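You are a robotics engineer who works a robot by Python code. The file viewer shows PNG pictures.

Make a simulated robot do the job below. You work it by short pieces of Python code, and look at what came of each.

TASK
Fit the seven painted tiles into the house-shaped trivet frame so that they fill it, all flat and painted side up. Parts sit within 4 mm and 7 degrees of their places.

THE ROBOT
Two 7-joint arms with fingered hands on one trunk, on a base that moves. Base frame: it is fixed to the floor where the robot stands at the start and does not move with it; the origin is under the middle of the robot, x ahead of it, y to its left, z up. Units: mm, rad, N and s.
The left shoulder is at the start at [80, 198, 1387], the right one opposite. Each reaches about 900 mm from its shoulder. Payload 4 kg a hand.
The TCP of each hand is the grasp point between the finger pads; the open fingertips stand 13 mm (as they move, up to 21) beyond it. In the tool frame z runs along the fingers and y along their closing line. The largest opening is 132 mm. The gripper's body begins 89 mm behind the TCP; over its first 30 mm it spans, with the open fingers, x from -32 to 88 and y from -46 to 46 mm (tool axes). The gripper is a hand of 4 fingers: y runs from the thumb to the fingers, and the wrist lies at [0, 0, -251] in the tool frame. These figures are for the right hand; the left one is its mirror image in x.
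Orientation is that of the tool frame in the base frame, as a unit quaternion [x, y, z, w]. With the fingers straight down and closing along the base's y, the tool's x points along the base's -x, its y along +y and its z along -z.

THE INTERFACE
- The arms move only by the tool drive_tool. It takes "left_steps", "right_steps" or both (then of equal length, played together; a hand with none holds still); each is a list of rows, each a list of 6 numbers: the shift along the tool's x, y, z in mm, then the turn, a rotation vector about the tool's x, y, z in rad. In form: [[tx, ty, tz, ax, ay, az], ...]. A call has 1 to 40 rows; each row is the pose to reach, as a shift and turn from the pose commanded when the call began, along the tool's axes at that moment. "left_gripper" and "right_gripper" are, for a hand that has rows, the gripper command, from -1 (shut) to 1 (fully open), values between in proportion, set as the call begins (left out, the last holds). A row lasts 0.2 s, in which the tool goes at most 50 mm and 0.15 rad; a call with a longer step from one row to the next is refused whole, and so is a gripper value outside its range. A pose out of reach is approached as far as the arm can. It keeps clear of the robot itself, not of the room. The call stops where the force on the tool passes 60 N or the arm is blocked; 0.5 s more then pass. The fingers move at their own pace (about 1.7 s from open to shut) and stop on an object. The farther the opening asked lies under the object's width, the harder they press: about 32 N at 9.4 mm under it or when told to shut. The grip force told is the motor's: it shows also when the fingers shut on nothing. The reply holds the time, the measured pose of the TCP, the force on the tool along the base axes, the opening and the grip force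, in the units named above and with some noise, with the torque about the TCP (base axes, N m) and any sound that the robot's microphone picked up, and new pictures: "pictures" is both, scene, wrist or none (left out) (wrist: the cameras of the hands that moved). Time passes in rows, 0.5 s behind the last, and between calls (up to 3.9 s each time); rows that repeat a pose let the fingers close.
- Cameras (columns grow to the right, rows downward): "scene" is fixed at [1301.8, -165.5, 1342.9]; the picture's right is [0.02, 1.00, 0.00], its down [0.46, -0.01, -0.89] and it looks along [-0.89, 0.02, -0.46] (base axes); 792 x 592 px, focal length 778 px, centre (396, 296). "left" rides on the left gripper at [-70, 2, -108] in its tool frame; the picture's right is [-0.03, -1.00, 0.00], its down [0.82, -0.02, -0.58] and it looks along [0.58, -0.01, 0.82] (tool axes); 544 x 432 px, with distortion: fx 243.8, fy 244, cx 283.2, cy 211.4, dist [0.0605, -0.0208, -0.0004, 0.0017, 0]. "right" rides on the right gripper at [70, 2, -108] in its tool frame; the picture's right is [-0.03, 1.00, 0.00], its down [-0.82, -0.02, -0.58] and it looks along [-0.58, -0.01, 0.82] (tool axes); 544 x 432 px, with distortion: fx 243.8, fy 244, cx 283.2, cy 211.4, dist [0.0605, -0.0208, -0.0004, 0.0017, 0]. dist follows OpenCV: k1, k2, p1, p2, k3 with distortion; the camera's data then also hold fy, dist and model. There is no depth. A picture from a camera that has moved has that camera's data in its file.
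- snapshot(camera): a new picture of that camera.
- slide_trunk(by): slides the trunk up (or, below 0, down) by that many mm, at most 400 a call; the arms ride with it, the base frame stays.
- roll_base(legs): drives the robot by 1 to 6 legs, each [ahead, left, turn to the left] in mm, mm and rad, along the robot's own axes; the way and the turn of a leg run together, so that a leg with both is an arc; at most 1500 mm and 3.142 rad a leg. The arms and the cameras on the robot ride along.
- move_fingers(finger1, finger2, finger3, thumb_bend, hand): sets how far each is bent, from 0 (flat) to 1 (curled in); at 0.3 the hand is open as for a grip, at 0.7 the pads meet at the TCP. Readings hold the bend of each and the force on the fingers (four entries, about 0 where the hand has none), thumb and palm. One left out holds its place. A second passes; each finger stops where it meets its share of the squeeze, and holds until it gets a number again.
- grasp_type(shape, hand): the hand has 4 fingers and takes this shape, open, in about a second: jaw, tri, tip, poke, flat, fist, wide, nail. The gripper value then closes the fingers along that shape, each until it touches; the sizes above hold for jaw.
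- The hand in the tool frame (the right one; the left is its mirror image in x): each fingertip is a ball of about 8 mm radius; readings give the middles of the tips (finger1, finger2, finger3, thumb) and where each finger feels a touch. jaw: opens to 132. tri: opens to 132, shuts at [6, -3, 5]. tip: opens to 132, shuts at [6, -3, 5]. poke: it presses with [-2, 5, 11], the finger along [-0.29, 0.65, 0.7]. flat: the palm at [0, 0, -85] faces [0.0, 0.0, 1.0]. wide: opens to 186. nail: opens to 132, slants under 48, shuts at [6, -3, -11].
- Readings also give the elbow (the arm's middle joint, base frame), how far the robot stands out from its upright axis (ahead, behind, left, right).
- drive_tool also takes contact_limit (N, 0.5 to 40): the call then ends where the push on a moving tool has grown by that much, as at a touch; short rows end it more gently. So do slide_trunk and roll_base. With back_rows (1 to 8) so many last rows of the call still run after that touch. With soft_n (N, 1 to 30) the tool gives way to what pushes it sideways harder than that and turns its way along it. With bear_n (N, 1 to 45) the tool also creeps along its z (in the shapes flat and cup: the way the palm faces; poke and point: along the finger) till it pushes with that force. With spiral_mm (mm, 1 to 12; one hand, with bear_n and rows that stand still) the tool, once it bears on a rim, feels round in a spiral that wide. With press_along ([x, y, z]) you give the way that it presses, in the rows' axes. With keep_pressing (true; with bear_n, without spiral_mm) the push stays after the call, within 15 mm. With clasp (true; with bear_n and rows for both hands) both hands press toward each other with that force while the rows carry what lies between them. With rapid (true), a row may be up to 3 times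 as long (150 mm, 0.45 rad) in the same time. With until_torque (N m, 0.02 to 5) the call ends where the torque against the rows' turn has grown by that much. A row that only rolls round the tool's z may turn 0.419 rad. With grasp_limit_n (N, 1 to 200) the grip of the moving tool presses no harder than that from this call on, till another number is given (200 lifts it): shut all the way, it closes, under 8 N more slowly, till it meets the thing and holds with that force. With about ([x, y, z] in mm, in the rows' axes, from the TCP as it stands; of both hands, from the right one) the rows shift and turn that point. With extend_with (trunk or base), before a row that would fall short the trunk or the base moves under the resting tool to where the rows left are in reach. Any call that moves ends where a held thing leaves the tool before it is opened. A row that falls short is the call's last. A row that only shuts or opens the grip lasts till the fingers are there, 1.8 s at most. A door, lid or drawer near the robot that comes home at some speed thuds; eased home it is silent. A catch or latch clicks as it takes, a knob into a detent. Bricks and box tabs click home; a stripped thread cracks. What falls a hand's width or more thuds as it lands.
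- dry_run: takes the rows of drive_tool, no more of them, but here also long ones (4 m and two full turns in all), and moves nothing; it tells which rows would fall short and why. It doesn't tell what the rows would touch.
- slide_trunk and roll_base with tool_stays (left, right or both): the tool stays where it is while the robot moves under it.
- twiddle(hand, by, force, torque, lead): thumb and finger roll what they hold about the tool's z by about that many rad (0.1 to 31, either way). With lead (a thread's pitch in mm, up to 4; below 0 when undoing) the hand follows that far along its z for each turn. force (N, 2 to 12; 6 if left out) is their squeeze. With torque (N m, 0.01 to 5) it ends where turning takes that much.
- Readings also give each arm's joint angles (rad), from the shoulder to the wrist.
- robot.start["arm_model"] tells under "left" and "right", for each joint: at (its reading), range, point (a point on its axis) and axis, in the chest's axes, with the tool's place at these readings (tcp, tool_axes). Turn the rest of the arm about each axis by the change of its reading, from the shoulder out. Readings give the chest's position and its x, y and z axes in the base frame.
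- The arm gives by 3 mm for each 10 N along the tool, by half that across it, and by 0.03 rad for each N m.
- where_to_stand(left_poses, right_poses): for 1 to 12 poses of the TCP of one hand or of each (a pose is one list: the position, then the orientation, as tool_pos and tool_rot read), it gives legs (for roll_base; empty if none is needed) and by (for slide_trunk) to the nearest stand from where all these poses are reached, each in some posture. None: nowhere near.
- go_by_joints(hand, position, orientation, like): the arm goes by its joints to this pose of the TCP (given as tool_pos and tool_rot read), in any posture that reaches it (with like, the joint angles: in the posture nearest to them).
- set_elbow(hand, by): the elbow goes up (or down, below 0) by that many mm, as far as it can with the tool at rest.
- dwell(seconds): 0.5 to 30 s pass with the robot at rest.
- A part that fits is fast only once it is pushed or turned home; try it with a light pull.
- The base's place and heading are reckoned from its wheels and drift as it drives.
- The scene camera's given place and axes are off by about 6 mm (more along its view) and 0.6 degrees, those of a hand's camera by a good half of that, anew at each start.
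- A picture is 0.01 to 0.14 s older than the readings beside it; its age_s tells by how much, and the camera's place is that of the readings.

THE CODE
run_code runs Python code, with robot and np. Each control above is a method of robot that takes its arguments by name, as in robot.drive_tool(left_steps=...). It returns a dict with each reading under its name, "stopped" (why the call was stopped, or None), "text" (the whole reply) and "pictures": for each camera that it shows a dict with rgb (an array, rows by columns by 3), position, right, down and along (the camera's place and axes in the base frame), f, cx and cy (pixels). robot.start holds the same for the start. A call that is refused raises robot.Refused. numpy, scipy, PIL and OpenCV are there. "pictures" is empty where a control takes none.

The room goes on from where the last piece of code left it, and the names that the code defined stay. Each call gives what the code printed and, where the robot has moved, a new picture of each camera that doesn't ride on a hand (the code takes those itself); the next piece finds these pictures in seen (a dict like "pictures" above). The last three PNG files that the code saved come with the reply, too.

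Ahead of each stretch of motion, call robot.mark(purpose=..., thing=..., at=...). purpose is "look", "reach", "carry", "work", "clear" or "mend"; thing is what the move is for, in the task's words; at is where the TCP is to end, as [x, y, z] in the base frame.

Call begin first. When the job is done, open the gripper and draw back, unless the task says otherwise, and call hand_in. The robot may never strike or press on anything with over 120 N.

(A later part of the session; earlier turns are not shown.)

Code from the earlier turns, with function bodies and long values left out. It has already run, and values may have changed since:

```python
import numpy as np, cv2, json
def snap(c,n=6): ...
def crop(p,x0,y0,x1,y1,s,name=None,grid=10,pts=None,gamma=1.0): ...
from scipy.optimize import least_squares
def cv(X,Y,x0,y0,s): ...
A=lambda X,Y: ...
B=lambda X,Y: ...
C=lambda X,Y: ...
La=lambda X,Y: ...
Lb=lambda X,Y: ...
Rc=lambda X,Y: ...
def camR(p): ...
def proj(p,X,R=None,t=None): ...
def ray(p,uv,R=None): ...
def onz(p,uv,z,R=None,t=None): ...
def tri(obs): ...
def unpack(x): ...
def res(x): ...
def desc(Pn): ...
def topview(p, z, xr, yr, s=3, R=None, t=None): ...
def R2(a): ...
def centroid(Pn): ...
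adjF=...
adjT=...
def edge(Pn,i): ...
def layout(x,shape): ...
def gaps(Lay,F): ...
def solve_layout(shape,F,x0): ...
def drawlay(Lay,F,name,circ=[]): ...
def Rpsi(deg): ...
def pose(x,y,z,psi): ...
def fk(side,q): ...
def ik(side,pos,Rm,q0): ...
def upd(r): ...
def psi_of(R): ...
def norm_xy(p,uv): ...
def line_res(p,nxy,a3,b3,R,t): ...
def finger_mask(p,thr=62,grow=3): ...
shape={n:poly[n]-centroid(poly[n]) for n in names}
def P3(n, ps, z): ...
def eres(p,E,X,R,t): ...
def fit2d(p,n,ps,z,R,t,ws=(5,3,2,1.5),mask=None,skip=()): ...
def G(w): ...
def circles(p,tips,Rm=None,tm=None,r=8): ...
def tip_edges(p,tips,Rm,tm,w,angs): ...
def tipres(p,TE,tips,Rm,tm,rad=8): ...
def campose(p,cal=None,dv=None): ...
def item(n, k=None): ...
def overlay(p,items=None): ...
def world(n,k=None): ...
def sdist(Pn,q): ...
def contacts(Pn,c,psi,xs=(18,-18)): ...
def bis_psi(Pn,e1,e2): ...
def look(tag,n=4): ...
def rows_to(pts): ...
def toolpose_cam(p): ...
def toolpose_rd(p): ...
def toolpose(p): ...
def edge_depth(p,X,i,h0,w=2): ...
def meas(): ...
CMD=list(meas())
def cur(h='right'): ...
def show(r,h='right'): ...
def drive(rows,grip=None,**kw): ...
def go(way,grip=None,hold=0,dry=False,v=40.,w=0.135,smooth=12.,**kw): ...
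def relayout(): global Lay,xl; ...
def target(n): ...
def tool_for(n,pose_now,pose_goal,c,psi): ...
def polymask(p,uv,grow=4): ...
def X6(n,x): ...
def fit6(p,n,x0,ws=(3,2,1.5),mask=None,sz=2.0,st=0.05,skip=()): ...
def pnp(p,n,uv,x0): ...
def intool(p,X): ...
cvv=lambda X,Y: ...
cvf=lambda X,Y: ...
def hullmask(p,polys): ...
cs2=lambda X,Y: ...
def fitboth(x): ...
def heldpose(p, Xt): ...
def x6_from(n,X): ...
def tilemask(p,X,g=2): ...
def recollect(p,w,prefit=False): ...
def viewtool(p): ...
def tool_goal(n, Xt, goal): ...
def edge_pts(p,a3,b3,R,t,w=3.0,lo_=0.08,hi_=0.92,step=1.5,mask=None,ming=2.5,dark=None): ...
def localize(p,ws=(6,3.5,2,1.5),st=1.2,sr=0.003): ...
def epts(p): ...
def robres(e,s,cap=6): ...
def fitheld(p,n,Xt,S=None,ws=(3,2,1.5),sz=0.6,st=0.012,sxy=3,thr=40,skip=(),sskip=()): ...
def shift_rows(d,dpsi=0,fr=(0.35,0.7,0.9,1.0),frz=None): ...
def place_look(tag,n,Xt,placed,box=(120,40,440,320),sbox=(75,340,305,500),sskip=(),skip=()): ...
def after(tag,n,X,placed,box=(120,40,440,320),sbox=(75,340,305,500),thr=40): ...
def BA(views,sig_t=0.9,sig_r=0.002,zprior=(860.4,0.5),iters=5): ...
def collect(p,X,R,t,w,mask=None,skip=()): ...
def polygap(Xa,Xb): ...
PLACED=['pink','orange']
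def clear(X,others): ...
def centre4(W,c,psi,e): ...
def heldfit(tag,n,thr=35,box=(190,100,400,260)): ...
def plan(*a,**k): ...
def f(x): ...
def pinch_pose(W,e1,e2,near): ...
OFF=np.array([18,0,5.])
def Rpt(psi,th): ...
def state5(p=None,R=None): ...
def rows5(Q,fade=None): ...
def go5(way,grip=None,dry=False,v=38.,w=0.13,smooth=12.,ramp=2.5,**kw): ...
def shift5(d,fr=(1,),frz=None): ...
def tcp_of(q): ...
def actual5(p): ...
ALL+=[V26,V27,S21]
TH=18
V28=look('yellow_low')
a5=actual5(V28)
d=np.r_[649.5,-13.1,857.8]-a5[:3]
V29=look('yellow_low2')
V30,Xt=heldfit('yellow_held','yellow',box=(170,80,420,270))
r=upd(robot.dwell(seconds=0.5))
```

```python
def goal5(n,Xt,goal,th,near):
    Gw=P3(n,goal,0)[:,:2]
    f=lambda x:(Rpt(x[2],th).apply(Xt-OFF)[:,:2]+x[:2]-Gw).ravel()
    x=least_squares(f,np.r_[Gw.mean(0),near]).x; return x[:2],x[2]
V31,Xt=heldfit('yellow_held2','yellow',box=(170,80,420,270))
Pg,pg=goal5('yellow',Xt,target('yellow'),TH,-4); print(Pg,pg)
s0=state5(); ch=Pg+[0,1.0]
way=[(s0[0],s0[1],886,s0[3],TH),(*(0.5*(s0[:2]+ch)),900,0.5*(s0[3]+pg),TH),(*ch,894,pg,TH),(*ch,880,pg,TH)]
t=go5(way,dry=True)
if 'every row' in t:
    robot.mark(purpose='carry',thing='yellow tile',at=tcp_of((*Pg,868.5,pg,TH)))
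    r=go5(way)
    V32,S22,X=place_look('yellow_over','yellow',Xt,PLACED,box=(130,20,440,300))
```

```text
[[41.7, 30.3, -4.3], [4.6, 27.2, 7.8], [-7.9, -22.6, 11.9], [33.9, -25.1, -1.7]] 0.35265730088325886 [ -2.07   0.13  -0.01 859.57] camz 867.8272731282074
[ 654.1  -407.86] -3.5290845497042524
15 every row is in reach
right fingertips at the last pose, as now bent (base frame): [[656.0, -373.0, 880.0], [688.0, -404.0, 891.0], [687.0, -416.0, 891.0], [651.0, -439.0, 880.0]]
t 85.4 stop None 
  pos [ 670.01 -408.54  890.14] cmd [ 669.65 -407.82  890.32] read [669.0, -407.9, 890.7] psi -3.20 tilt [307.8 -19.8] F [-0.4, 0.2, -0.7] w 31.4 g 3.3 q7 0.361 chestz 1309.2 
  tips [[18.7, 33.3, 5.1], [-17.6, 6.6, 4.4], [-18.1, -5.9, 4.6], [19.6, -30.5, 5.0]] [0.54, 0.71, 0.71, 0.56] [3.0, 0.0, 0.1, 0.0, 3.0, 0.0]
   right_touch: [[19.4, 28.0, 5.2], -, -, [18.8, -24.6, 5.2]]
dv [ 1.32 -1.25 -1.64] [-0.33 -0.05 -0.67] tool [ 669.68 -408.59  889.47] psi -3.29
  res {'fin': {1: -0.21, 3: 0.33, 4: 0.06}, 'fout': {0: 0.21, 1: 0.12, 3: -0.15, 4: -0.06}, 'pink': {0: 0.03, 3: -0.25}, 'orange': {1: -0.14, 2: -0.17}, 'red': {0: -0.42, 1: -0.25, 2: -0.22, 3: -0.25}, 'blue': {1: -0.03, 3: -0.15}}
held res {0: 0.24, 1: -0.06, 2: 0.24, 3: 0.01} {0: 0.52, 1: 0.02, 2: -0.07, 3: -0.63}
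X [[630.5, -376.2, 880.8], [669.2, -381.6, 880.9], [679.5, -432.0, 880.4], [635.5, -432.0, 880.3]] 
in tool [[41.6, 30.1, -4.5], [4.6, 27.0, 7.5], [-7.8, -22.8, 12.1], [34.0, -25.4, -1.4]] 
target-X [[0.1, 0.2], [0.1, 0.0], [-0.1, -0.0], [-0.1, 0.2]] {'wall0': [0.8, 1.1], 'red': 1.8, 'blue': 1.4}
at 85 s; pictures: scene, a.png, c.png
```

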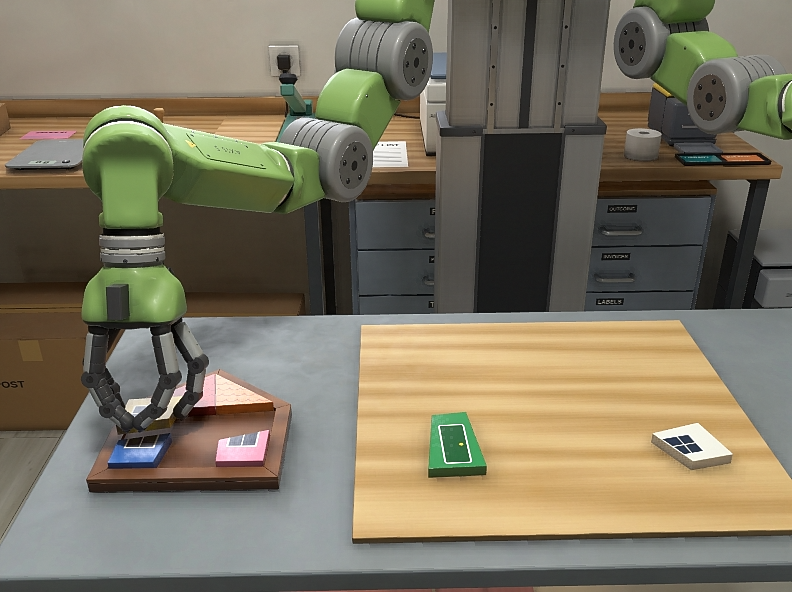

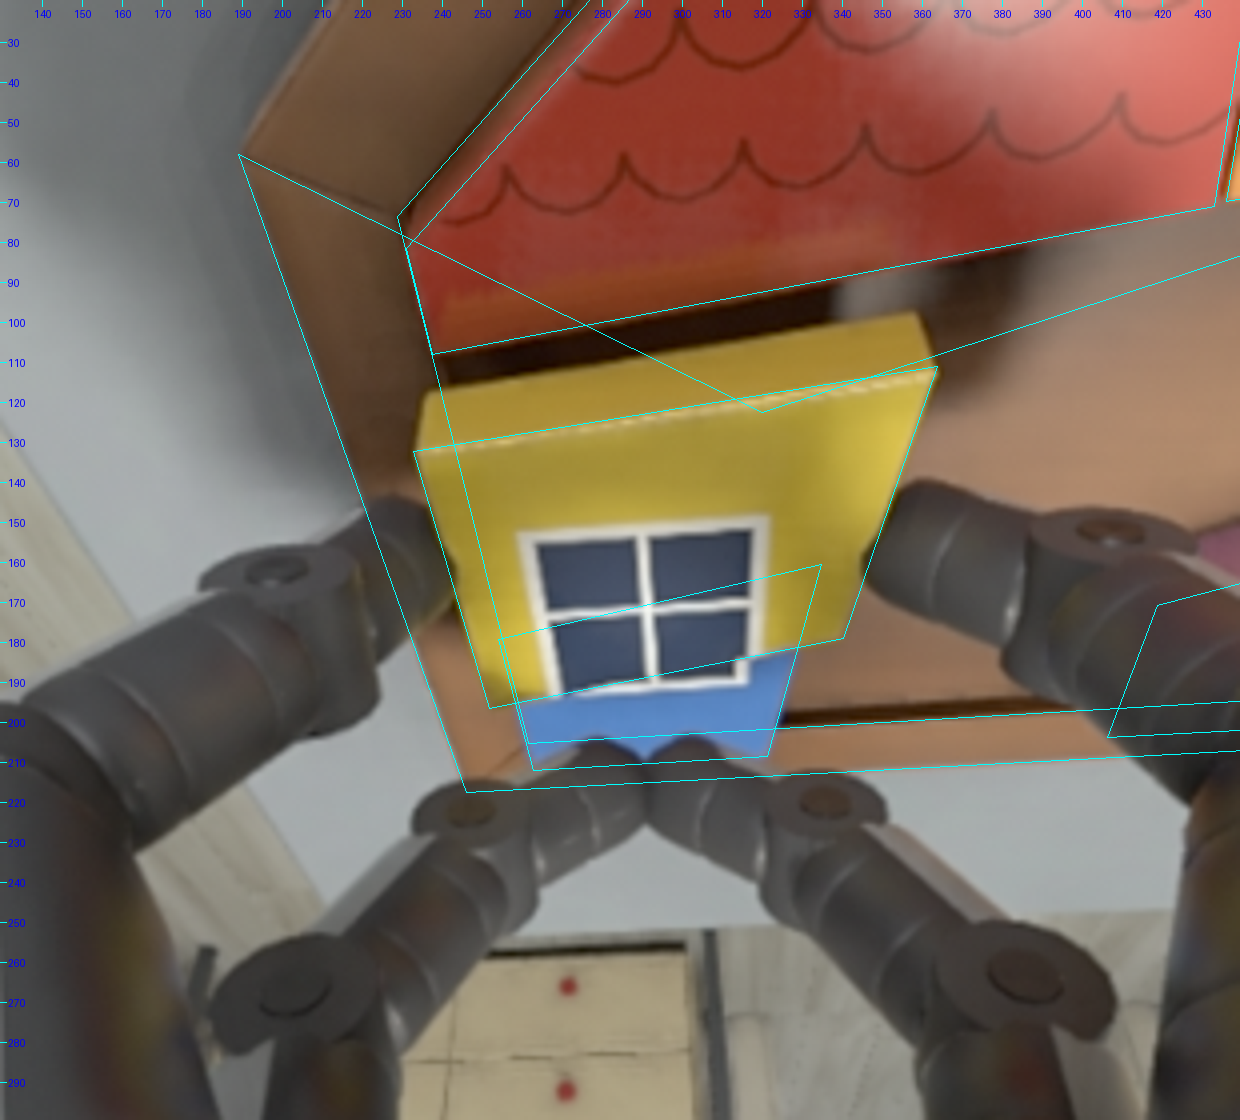

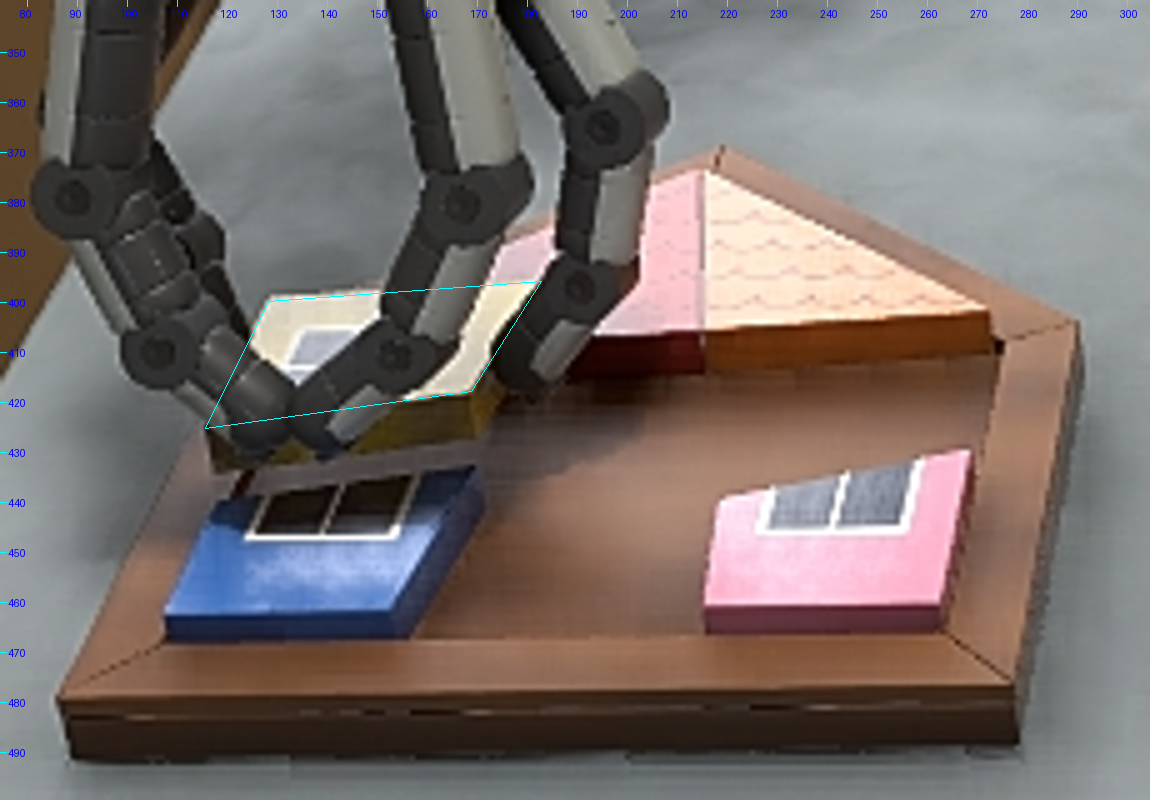

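```python
Xt=intool(V32,X); print(actual5(V32))
r=drive(shift5([0.1,0.3,-10.2],fr=(1,1,1,1,1),frz=(0.25,0.52,0.76,0.92,1)),contact_limit=2)
V33,S23,X=place_look('yellow_down','yellow',Xt,PLACED,box=(130,20,440,300)); print(actual5(V33))
```

```text
[ 654.14 -407.71  879.14   -3.29   18.03]
t 86.7 stop None 
  pos [ 669.83 -408.26  880.14] cmd [ 669.75 -407.52  880.12] read [668.8, -408.2, 880.2] psi -3.20 tilt [307.5 -18.2] F [0.3, 0.4, -1.0] w 31.4 g 2.7 q7 0.379 chestz 1309.2 
  tips [[18.7, 33.3, 5.1], [-17.6, 6.6, 4.4], [-18.1, -5.9, 4.6], [19.6, -30.5, 5.0]] [0.54, 0.71, 0.71, 0.56] [3.0, 0.1, 0.1, 0.0, 3.0, 0.1]
   right_touch: [[18.9, 28.1, 5.6], -, -, [19.3, -24.2, 4.7]]
dv [-0.56 -1.92 -1.53] [ 0.29  0.25 -0.38] tool [ 670.11 -408.01  879.76] psi -3.29
  res {'fin': {1: -0.31, 3: 0.31, 4: -0.01}, 'fout': {0: 0.2, 1: 0.15, 3: -0.13, 4: -0.06}, 'pink': {0: -0.04, 3: -0.23}, 'orange': {1: -0.11, 2: -0.47}, 'red': {0: -0.34, 1: -0.18, 2: -0.17, 3: -0.11}, 'blue': {1: 0.0, 3: -0.1}}
held res {0: 0.2, 1: -0.09, 2: 0.15, 3: 0.0} {0: 0.6, 1: -0.09, 2: -0.12, 3: -0.46}
X [[630.8, -375.7, 871.2], [669.6, -381.0, 871.5], [680.0, -431.4, 871.1], [635.9, -431.5, 870.7]] 
in tool [[41.7, 30.1, -4.7], [4.5, 27.0, 7.2], [-7.9, -22.8, 11.8], [34.0, -25.4, -1.5]] 
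target-X [[-0.2, -0.4], [-0.3, -0.6], [-0.5, -0.7], [-0.5, -0.4]] {'wall0': [1.4, 1.7], 'red': 2.2, 'blue': 1.0}
[ 654.57 -407.13  869.43   -3.29   18.05]
at 87 s; pictures: scene, a.png, c.png
```

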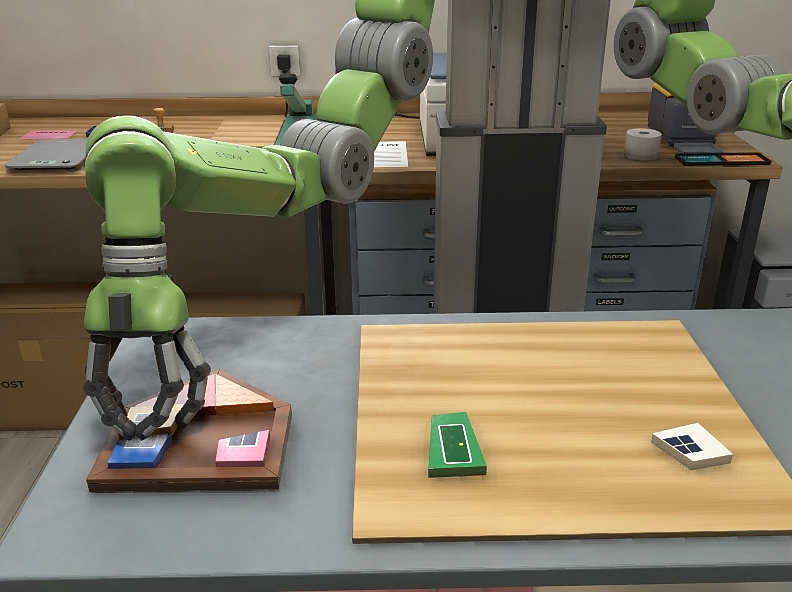

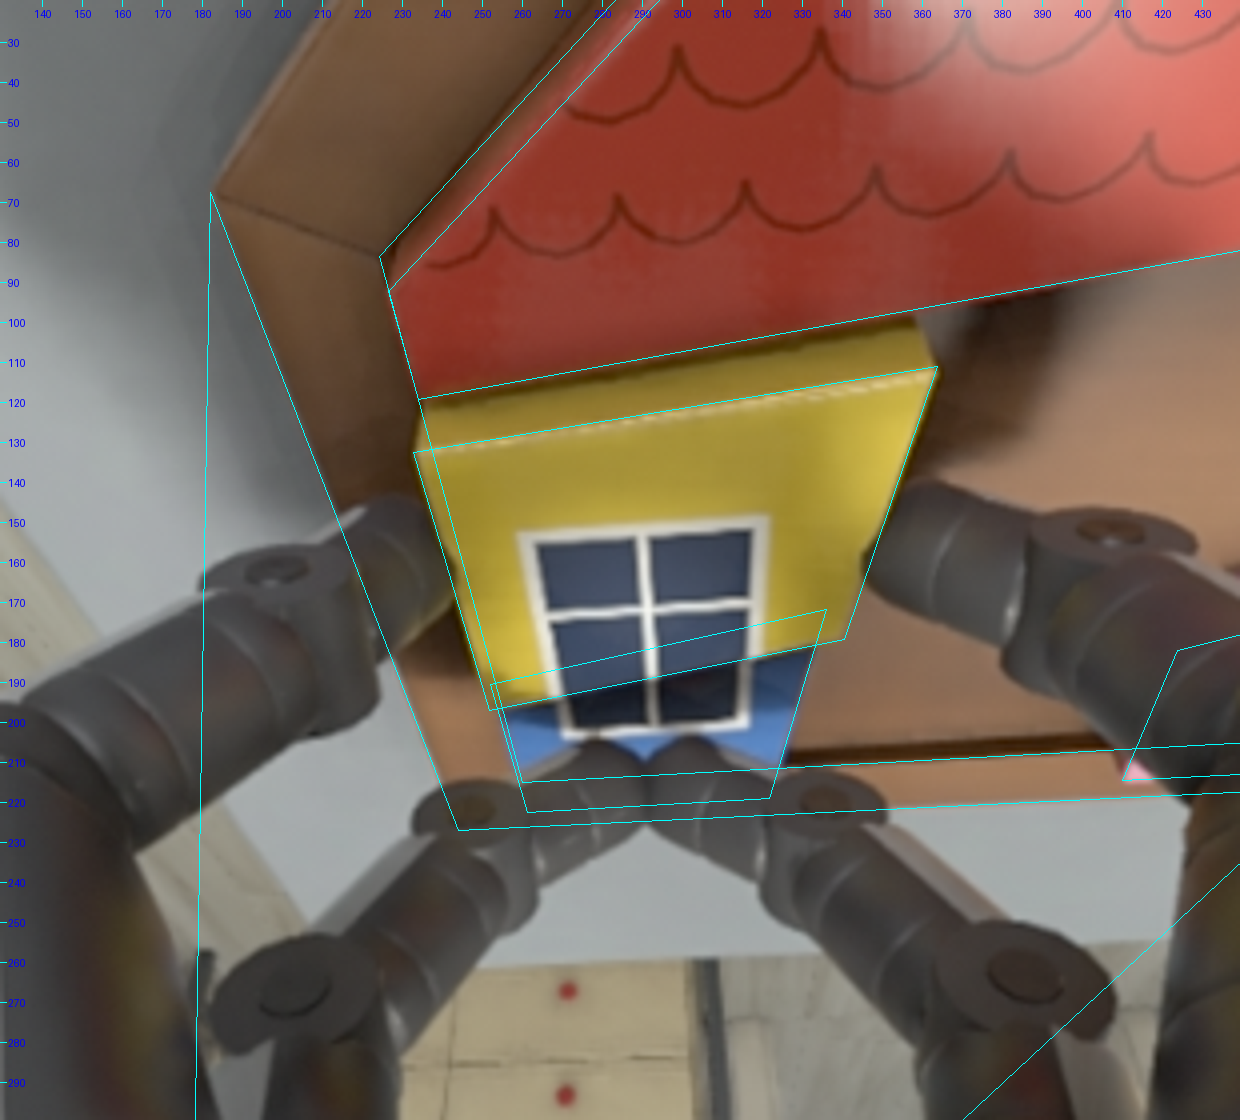

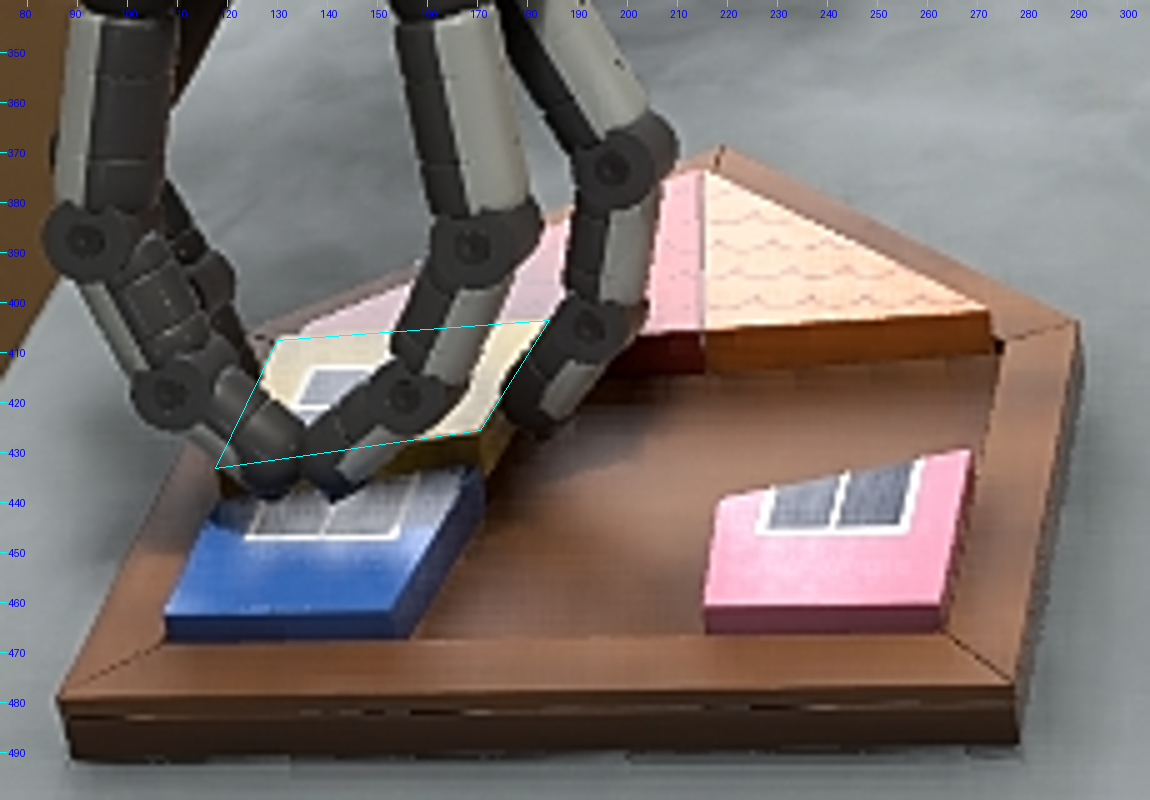

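```python
r=drive(shift5([-0.3,-0.3,-1.2]),contact_limit=2)
robot.mark(purpose='clear',thing='yellow tile',at=list(CMD[0]))
r=drive([[0]*6],grip=G(64))
V34,S24=after('yellow_rel','yellow',X+[-0.3,-0.3,0],PLACED,box=(130,20,440,300),thr=35); print(actual5(V34))
```

```text
t 87.2 stop None 
  pos [ 669.52 -408.64  879.23] cmd [ 669.45 -407.82  878.92] read [668.5, -408.8, 880.1] psi -3.19 tilt [306.3 -18.7] F [0.7, 0.2, -0.5] w 31.4 g 3.0 q7 0.38 chestz 1309.2 
  tips [[18.7, 33.3, 5.1], [-17.6, 6.6, 4.4], [-18.1, -5.9, 4.6], [19.6, -30.5, 5.0]] [0.54, 0.71, 0.71, 0.56] [3.0, 0.1, 0.1, 0.0, 2.9, 0.1]
   right_touch: [[19.5, 27.9, 5.4], -, -, [19.2, -24.0, 4.7]]
t 89.0 stop None 
  pos [ 669.63 -408.71  879.69] cmd [ 669.45 -407.82  878.92] read [668.6, -408.9, 880.6] psi -3.13 tilt [308.5 -18.9] F [0.0, 0.1, 0.1] w 64.8 g 0.1 q7 0.38 chestz 1309.2 
  tips [[18.0, 42.3, 5.5], [-18.2, 40.3, 4.6], [-17.8, -39.8, 4.9], [19.0, -39.8, 4.8]] [0.49, 0.51, 0.51, 0.5] [0.0, 0.0, 0.0, 0.1, 0.1, 0.0]
dv [ 0.99 -1.19 -3.36] [ 0.43  0.2  -1.06] tool [ 670.06 -408.52  878.63] psi -3.33
  res {'fin': {1: -0.32, 3: 0.4, 4: 0.05}, 'fout': {0: 0.22, 1: 0.17, 3: -0.12, 4: 0.06}, 'pink': {0: 0.01, 3: -0.24}, 'orange': {1: -0.11, 2: -0.46}, 'red': {0: -0.27, 1: -0.14, 2: -0.16, 3: -0.12}, 'blue': {0: -0.25, 1: 0.04, 3: -0.14}}
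err 0.34875634239705056 X [[630.2, -376.1, 864.4], [668.9, -381.4, 864.4], [679.2, -431.9, 864.4], [635.2, -431.9, 864.4]] 
target-X [[0.4, 0.0], [0.4, -0.1], [0.2, -0.2], [0.2, 0.0]] {'wall0': [0.9, 1.2], 'red': 1.5, 'blue': 1.7}
[ 654.52 -407.62  868.3    -3.33   18.07]
at 89 s; pictures: scene, a.png, c.png
```

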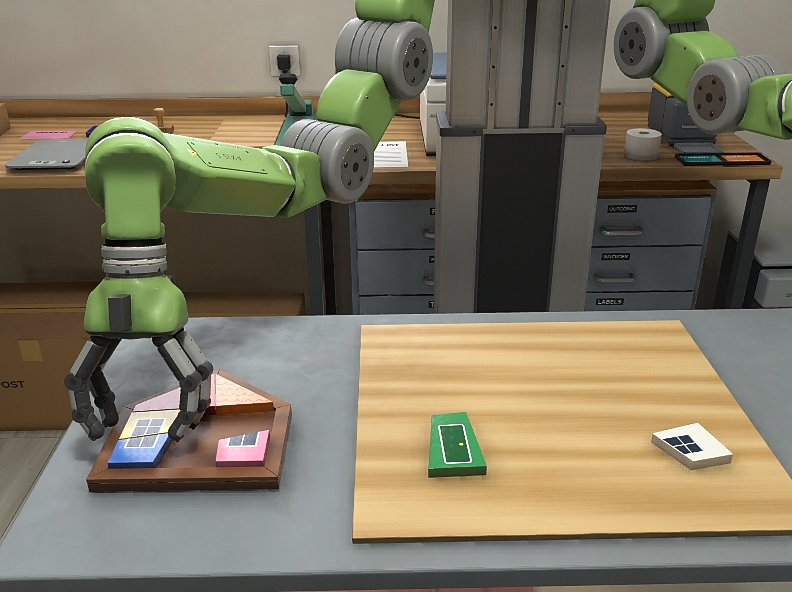

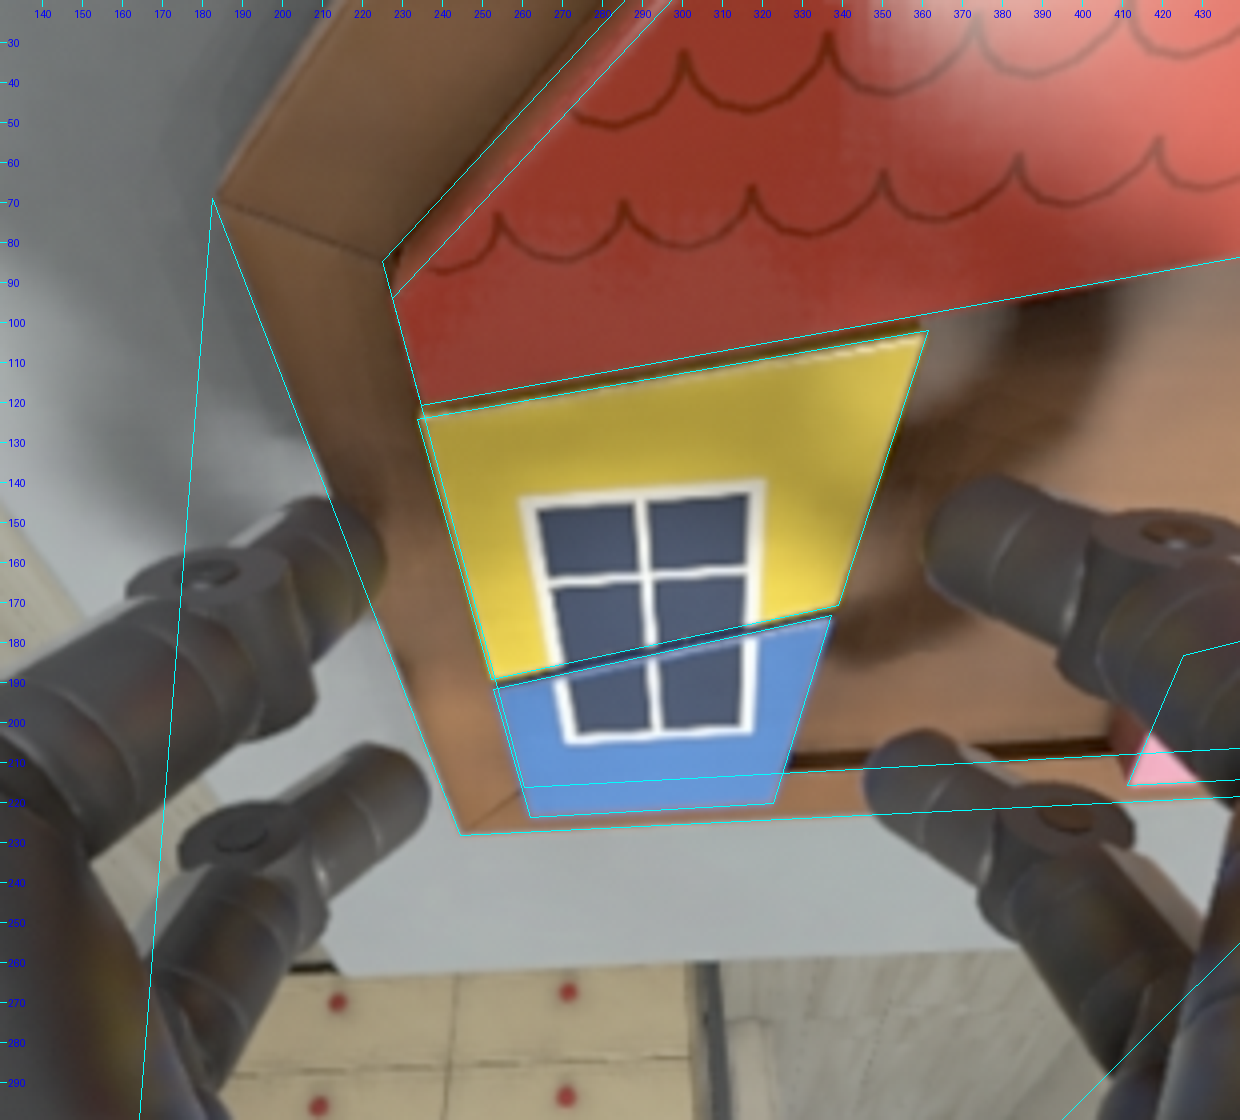

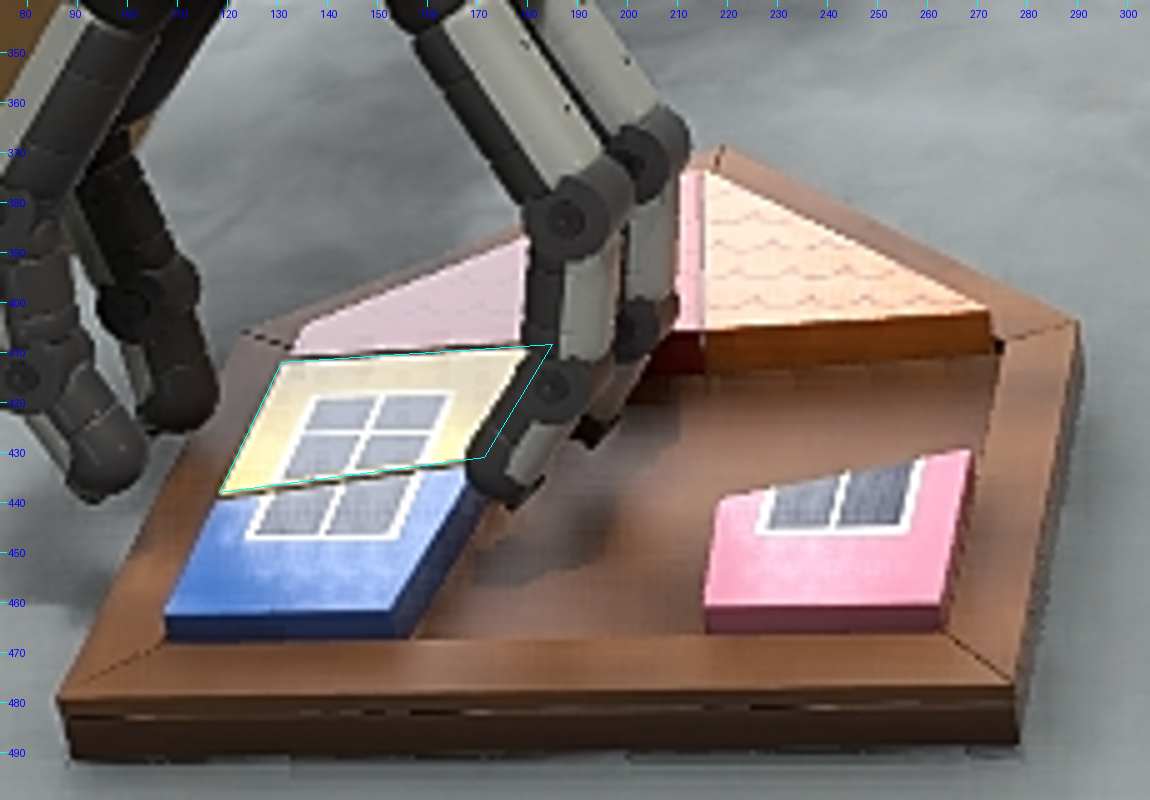

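```python
PLACED.append('yellow')
def pinchP(W,e1,e2,near):
    c,psi,cs_=pinch_pose(W,e1,e2,near); M=Rpsi(psi).as_matrix()[:2,:2]; Pp=c+M@[18,0]
    n1=edge(W,e1)[2]; Pp=Pp+M@[6.8*(n1@M[:,0]),0]   # ball centres stand toward the narrow end of the contact line
    return Pp,psi,cs_
W=world('white')[:,:2]; Pp,psi,cs_=pinchP(W,0,2,-75); print(Pp,centroid(W),psi,cs_)
s0=state5()
way=[(s0[0],s0[1],893,s0[3],TH),(*(0.5*(s0[:2]+Pp)),908,0.5*(s0[3]+psi),TH),(*Pp,893,psi,TH),(*Pp,862,psi,TH)]
t=go5(way,dry=True)
if 'every row' in t:
    robot.mark(purpose='reach',thing='white tile',at=tcp_of((*Pp,858.8,psi,TH)))
    r=go5(way,grip=G(68))
    V35=look('white_low'); V35['items']=[item('white'),item('green')]; localize(V35,ws=(6,4,2.5,1.5),st=1.0,sr=0.002)
    print(actual5(V35),state5())
    crop(V35,100,40,480,330,3,'a.png',pts=overlay(V35),gamma=0.8)
    S25=snap('scene',6); S25['items']=[item('fin'),item('fout')]+[item(m,m+'1') for m in PLACED]
    crop(S25,75,355,305,505,5,'c.png',pts=overlay(S25))
```

```text
[694.54 143.45] [693.65 143.51] -74.88939289295956 [(18, np.float64(33.8), 'edge', 2, np.float64(25.5), np.float64(19.0)), (18, np.float64(-33.8), 'edge', 0, np.float64(32.2), np.float64(23.5))]
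19 every row is in reach
right fingertips at the last pose, as now bent (base frame): [[733.0, 154.0, 862.0], [740.0, 120.0, 873.0], [663.0, 99.0, 873.0], [654.0, 133.0, 861.0]]
t 93.8 stop None 
  pos [697.32 126.69 872.07] cmd [698.6  128.42 872.32] read [696.4, 126.8, 872.6] psi -74.80 tilt [  76.3 -299.7] F [0.0, -0.7, -0.2] w 67.1 g 0.1 q7 2.662 chestz 1309.5 
  tips [[18.0, 42.3, 5.5], [-17.4, 41.7, 5.4], [-17.9, -42.6, 4.6], [19.3, -41.5, 5.7]] [0.49, 0.5, 0.5, 0.49] [0.0, 0.1, 0.0, 0.1, 0.1, 0.0]
dv [ 0.77 -0.49  0.2 ] [0.36 0.64 0.3 ] tool [697.68 127.33 872.36] psi -74.79
  res {'white': {0: 0.06, 1: -0.02, 2: 0.03, 3: 0.06}, 'green': {0: 0.11, 1: 0.01, 2: 0.19, 3: -0.26}}
[693.54 142.35 862.05 -74.79  17.98] [694.54 143.45 862.   -74.89  18.  ]
at 94 s; pictures: scene, a.png, c.png
```

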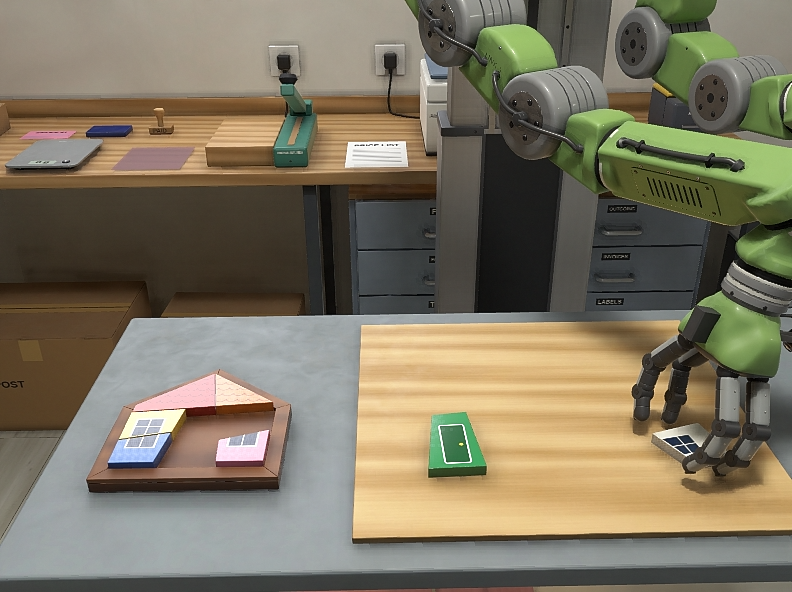

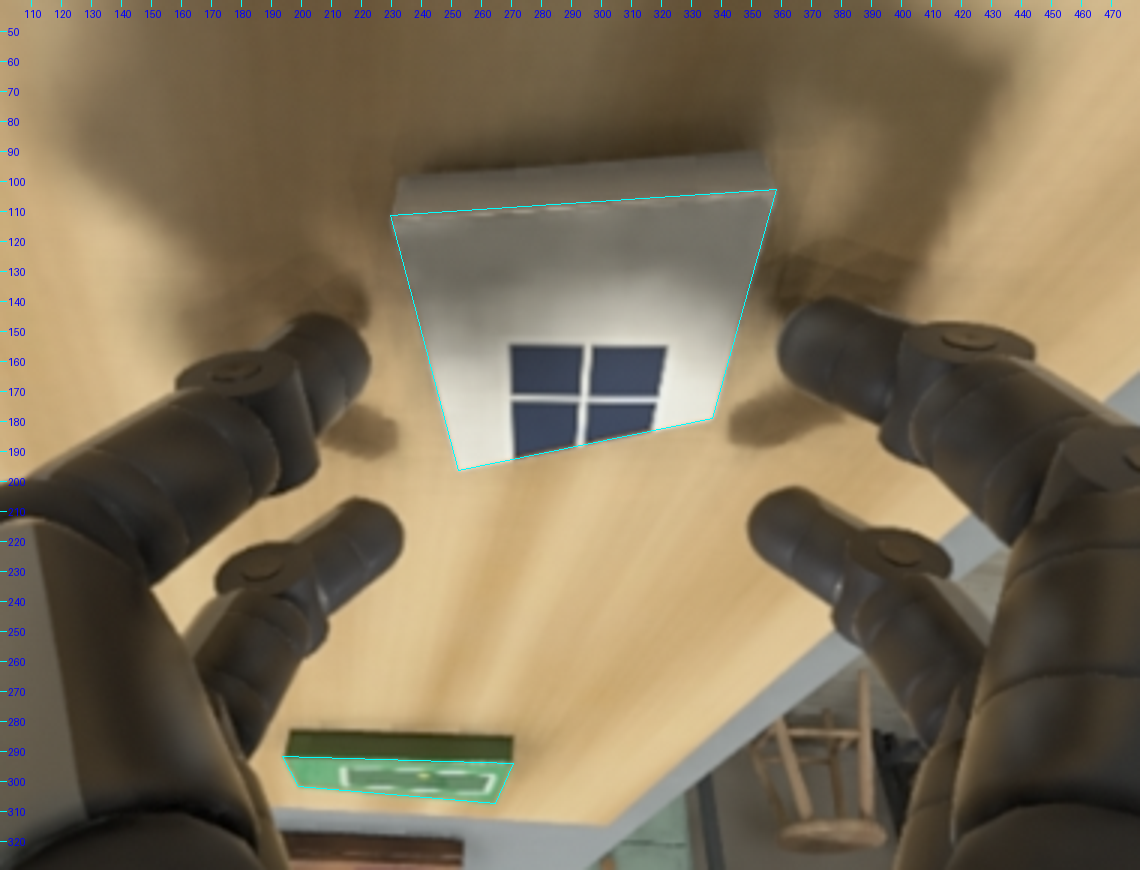

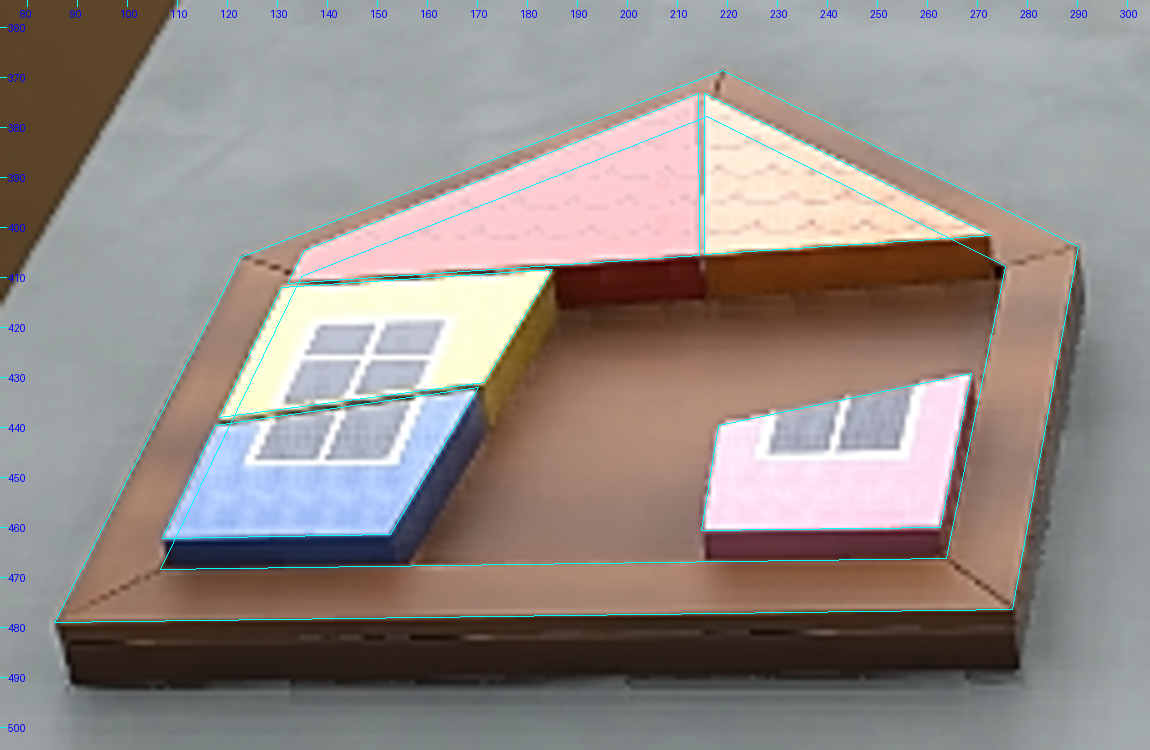

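```python
recollect(V34,1.5); recollect(S25,1.0); recollect(V35,1.5); recollect(V29,1.5); ALL+=[V29,V34,V35,S25]; BA(ALL,iters=4)
for p in ALL: recollect(p,1.3 if 'dist' in p else 1.1)
BA(ALL,iters=4); print(relayout()); print(desc(shape['white']))
W=world('white')[:,:2]; Pp,psi,cs_=pinchP(W,0,2,-75)
a5=actual5(V35); d=np.r_[Pp,858.9]-a5[:3]; print(d)
r=drive(shift5(d)*13,grip=-1,grasp_limit_n=3.5)
V36,Xt=heldfit('white_held','white',box=(170,80,420,270)); print(actual5(V36))
```

```text
cost 262.6 he [2.7 3.  8.3] [-2.39 -3.94 -2.52] sd [0.8 0.7 1.4] [0.25 0.28 0.41] z [859.79 857.44 864.51] [0.38 0.47 0.47]
cost 257.3 he [2.9 3.  8.4] [-2.38 -3.91 -2.51] sd [0.8 0.7 1.4] [0.25 0.28 0.41] z [859.79 857.43 864.51] [0.38 0.47 0.47]
[1.53 1.01]
len [55.65 54.2  44.62 51.14] dir [ 107.72   17.46  -77.76 -149.87] ang [ 77.58  89.74  84.78 107.89] area -2594
[ 1.    1.13 -3.13]
t 96.9 stop None 
  pos [697.9  128.3  868.91] cmd [699.6  129.55 869.19] read [697.8, 128.2, 869.2] psi -74.86 tilt [  76.7 -299.9] F [0.2, 0.6, 0.8] w 32.1 g 2.9 q7 2.683 chestz 1309.6 
  tips [[17.8, 32.8, 5.6], [-17.9, 7.3, 5.6], [-18.3, -7.2, 5.1], [19.0, -31.6, 5.3]] [0.55, 0.71, 0.71, 0.56] [3.4, 0.1, 0.0, 0.0, 2.4, 0.0]
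   right_touch: [[19.8, 28.6, 7.7], -, -, [19.0, -25.2, 4.7]]
[[-12.0, -23.9, 14.2], [40.8, -26.1, -3.0], [42.6, 28.1, -3.9], [0.2, 25.6, 9.9]] 0.24254691014942348 [ -0.03   0.31  -0.01 859.28] camz 868.6277676825301
[693.79 143.32 858.59 -74.86  18.03]
at 97 s; pictures: scene, a.png
```

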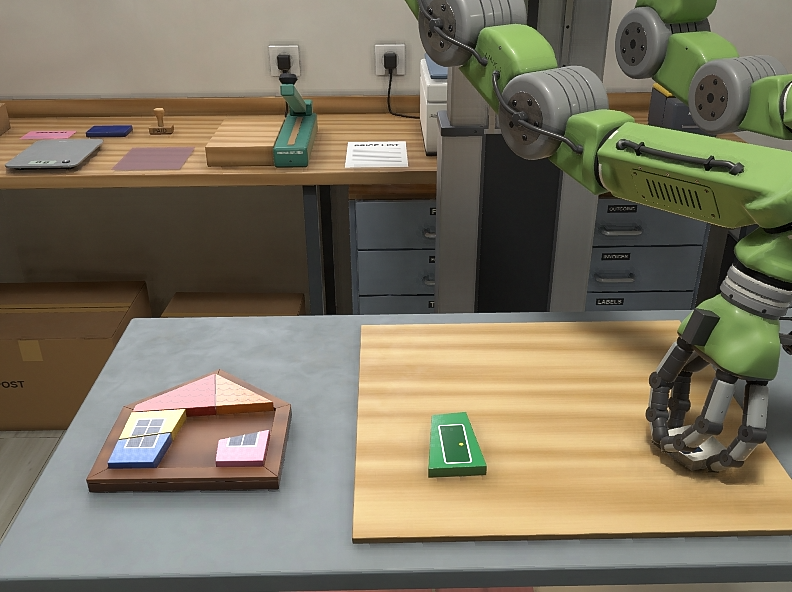

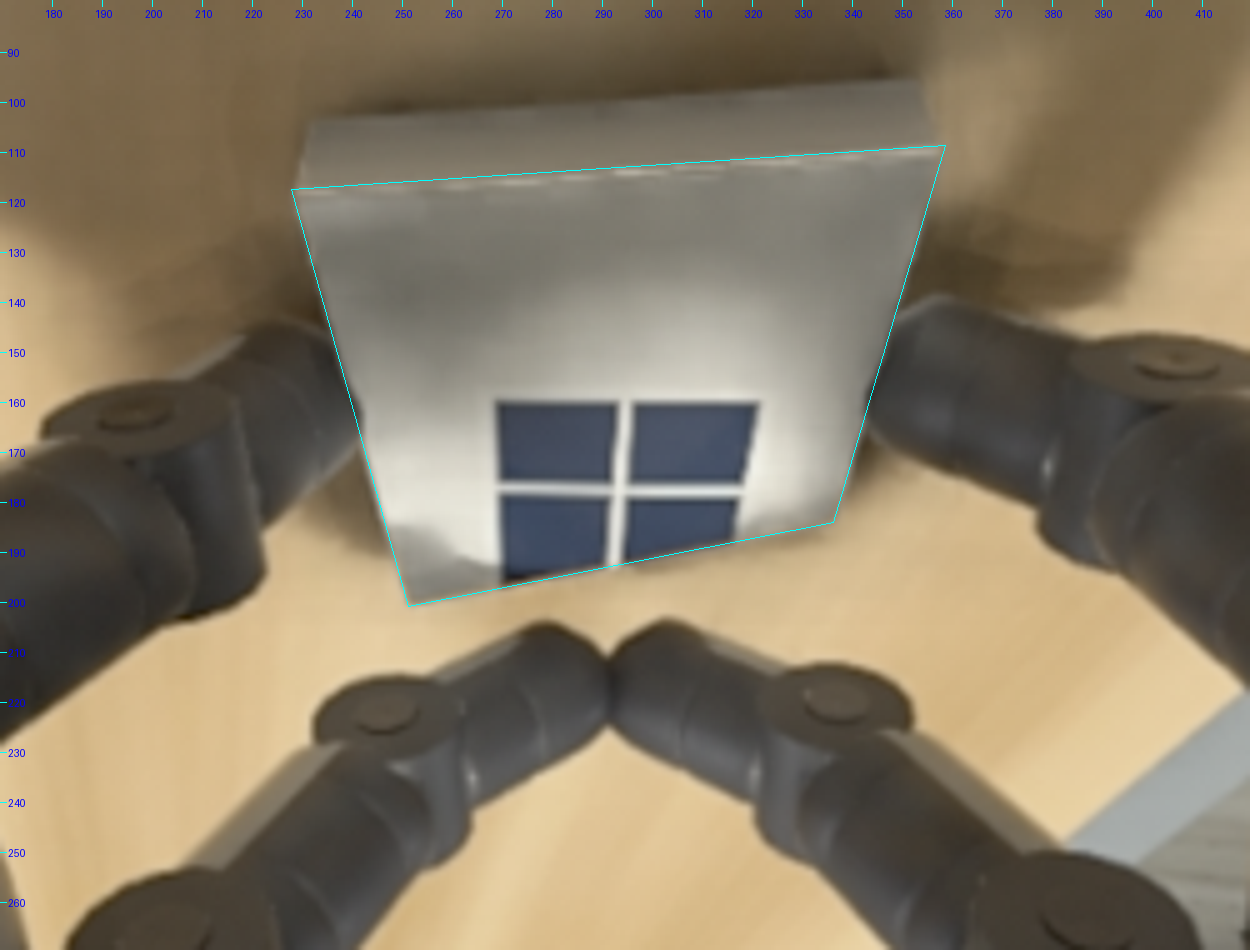

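```python
TGT={}
_target=target
def target(n): return TGT[n] if n in TGT else _target(n)
def slot(n,wall=1.0):
    F=world('fin')[:,:2]
    def f(x):
        Pn=P3(n,x[:3],0)[:,:2]; r=[]
        for m,e,w_ in adjF:
            if m==n: a,b,_=edge(Pn,e); p,q,nn=edge(F,w_); r+=[(p-a)@nn-wall,(p-b)@nn-wall]
        for m1,e1,m2,e2 in adjT:
            if n not in(m1,m2): continue
            o=m2 if m1==n else m1
            if o not in PLACED: continue
            L={n:Pn,o:world(o,o+'1')[:,:2]}; a,b,_=edge(L[m1],e1); p,q,nn=edge(L[m2],e2); r+=[(a-p)@nn-x[3],(b-p)@nn-x[3]]
        return np.array(r)
    s_=least_squares(f,np.r_[_target(n),1.5]); print('slot gap',s_.x[3].round(2),s_.fun.round(1)); TGT[n]=s_.x[:3]
slot('white')
Pg,pg=goal5('white',Xt,target('white'),TH,2); print(Pg,pg)
s0=state5(); ch=Pg+[0,-0.7]
way=[(s0[0],s0[1],886,s0[3],TH),(*(0.5*(s0[:2]+ch)),902,0.5*(s0[3]+pg),TH),(*ch,894,pg,TH),(*ch,880,pg,TH)]
t=go5(way,dry=True)
if 'every row' in t:
    robot.mark(purpose='carry',thing='white tile',at=tcp_of((*Pg,868.5,pg,TH)))
    r=go5(way)
    V37,S26,X=place_look('white_over','white',Xt,PLACED,box=(130,20,440,300)); print(actual5(V37))
```

```text
slot gap 2.03 [-0.  0.  0. -0. -0.  0.]
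[ 649.51 -309.34] 3.100645152656193
16 every row is in reach
right fingertips at the last pose, as now bent (base frame): [[647.0, -278.0, 880.0], [682.0, -302.0, 891.0], [683.0, -316.0, 891.0], [649.0, -343.0, 880.0]]
t 101.2 stop None 
  pos [ 664.39 -309.79  890.22] cmd [ 665.06 -309.2   890.32] read [663.7, -310.1, 890.3] psi 3.02 tilt [307.6   9.9] F [-1.4, -0.3, -0.2] w 32.2 g 3.7 q7 0.358 chestz 1310.1 
  tips [[17.8, 32.8, 5.6], [-17.8, 6.4, 4.4], [-17.9, -6.1, 4.9], [18.6, -31.5, 4.7]] [0.55, 0.71, 0.71, 0.56] [3.2, 0.1, 0.1, 0.0, 3.1, 0.1]
   right_touch: [[19.5, 27.1, 4.8], -, -, [18.9, -25.3, 5.0]]
dv [ 1.06  0.86 -0.81] [ 0.17 -0.53  0.  ] tool [ 664.57 -310.32  890.22] psi 2.98
  res {'fin': {4: 0.21}, 'fout': {0: 0.08, 2: 0.21, 3: -0.45, 4: 0.14}, 'pink': {0: 0.05, 1: -0.16, 2: 0.03}, 'orange': {0: -0.35, 2: -0.11}, 'red': {0: 0.02, 1: 0.15, 2: -0.08, 3: 0.39}, 'blue': {1: -0.2, 2: -0.1, 3: 0.24}, 'yellow': {0: -0.05, 1: -0.13, 2: -0.08, 3: -0.11}}
held res {0: 0.05, 1: 0.02, 2: 0.05, 3: 0.02} {0: -0.0, 1: -0.26, 2: -0.48, 3: 0.41}
X [[681.6, -333.2, 880.4], [626.2, -338.4, 881.0], [621.4, -284.4, 880.6], [666.0, -284.5, 880.2]] 
in tool [[-12.0, -23.7, 14.3], [40.8, -26.0, -3.3], [42.7, 28.2, -3.8], [0.4, 25.7, 10.3]] 
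target-X [[0.6, 1.8], [0.6, 1.7], [0.5, 1.7], [0.5, 1.7]] {'wall2': [1.5, 36.2], 'wall3': [2.7, 2.8], 'pink': 3.1, 'orange': 1.3, 'red': 7.2}
[ 648.99 -311.19  879.94    2.98   17.88]
at 101 s; pictures: scene, a.png, c.png
```

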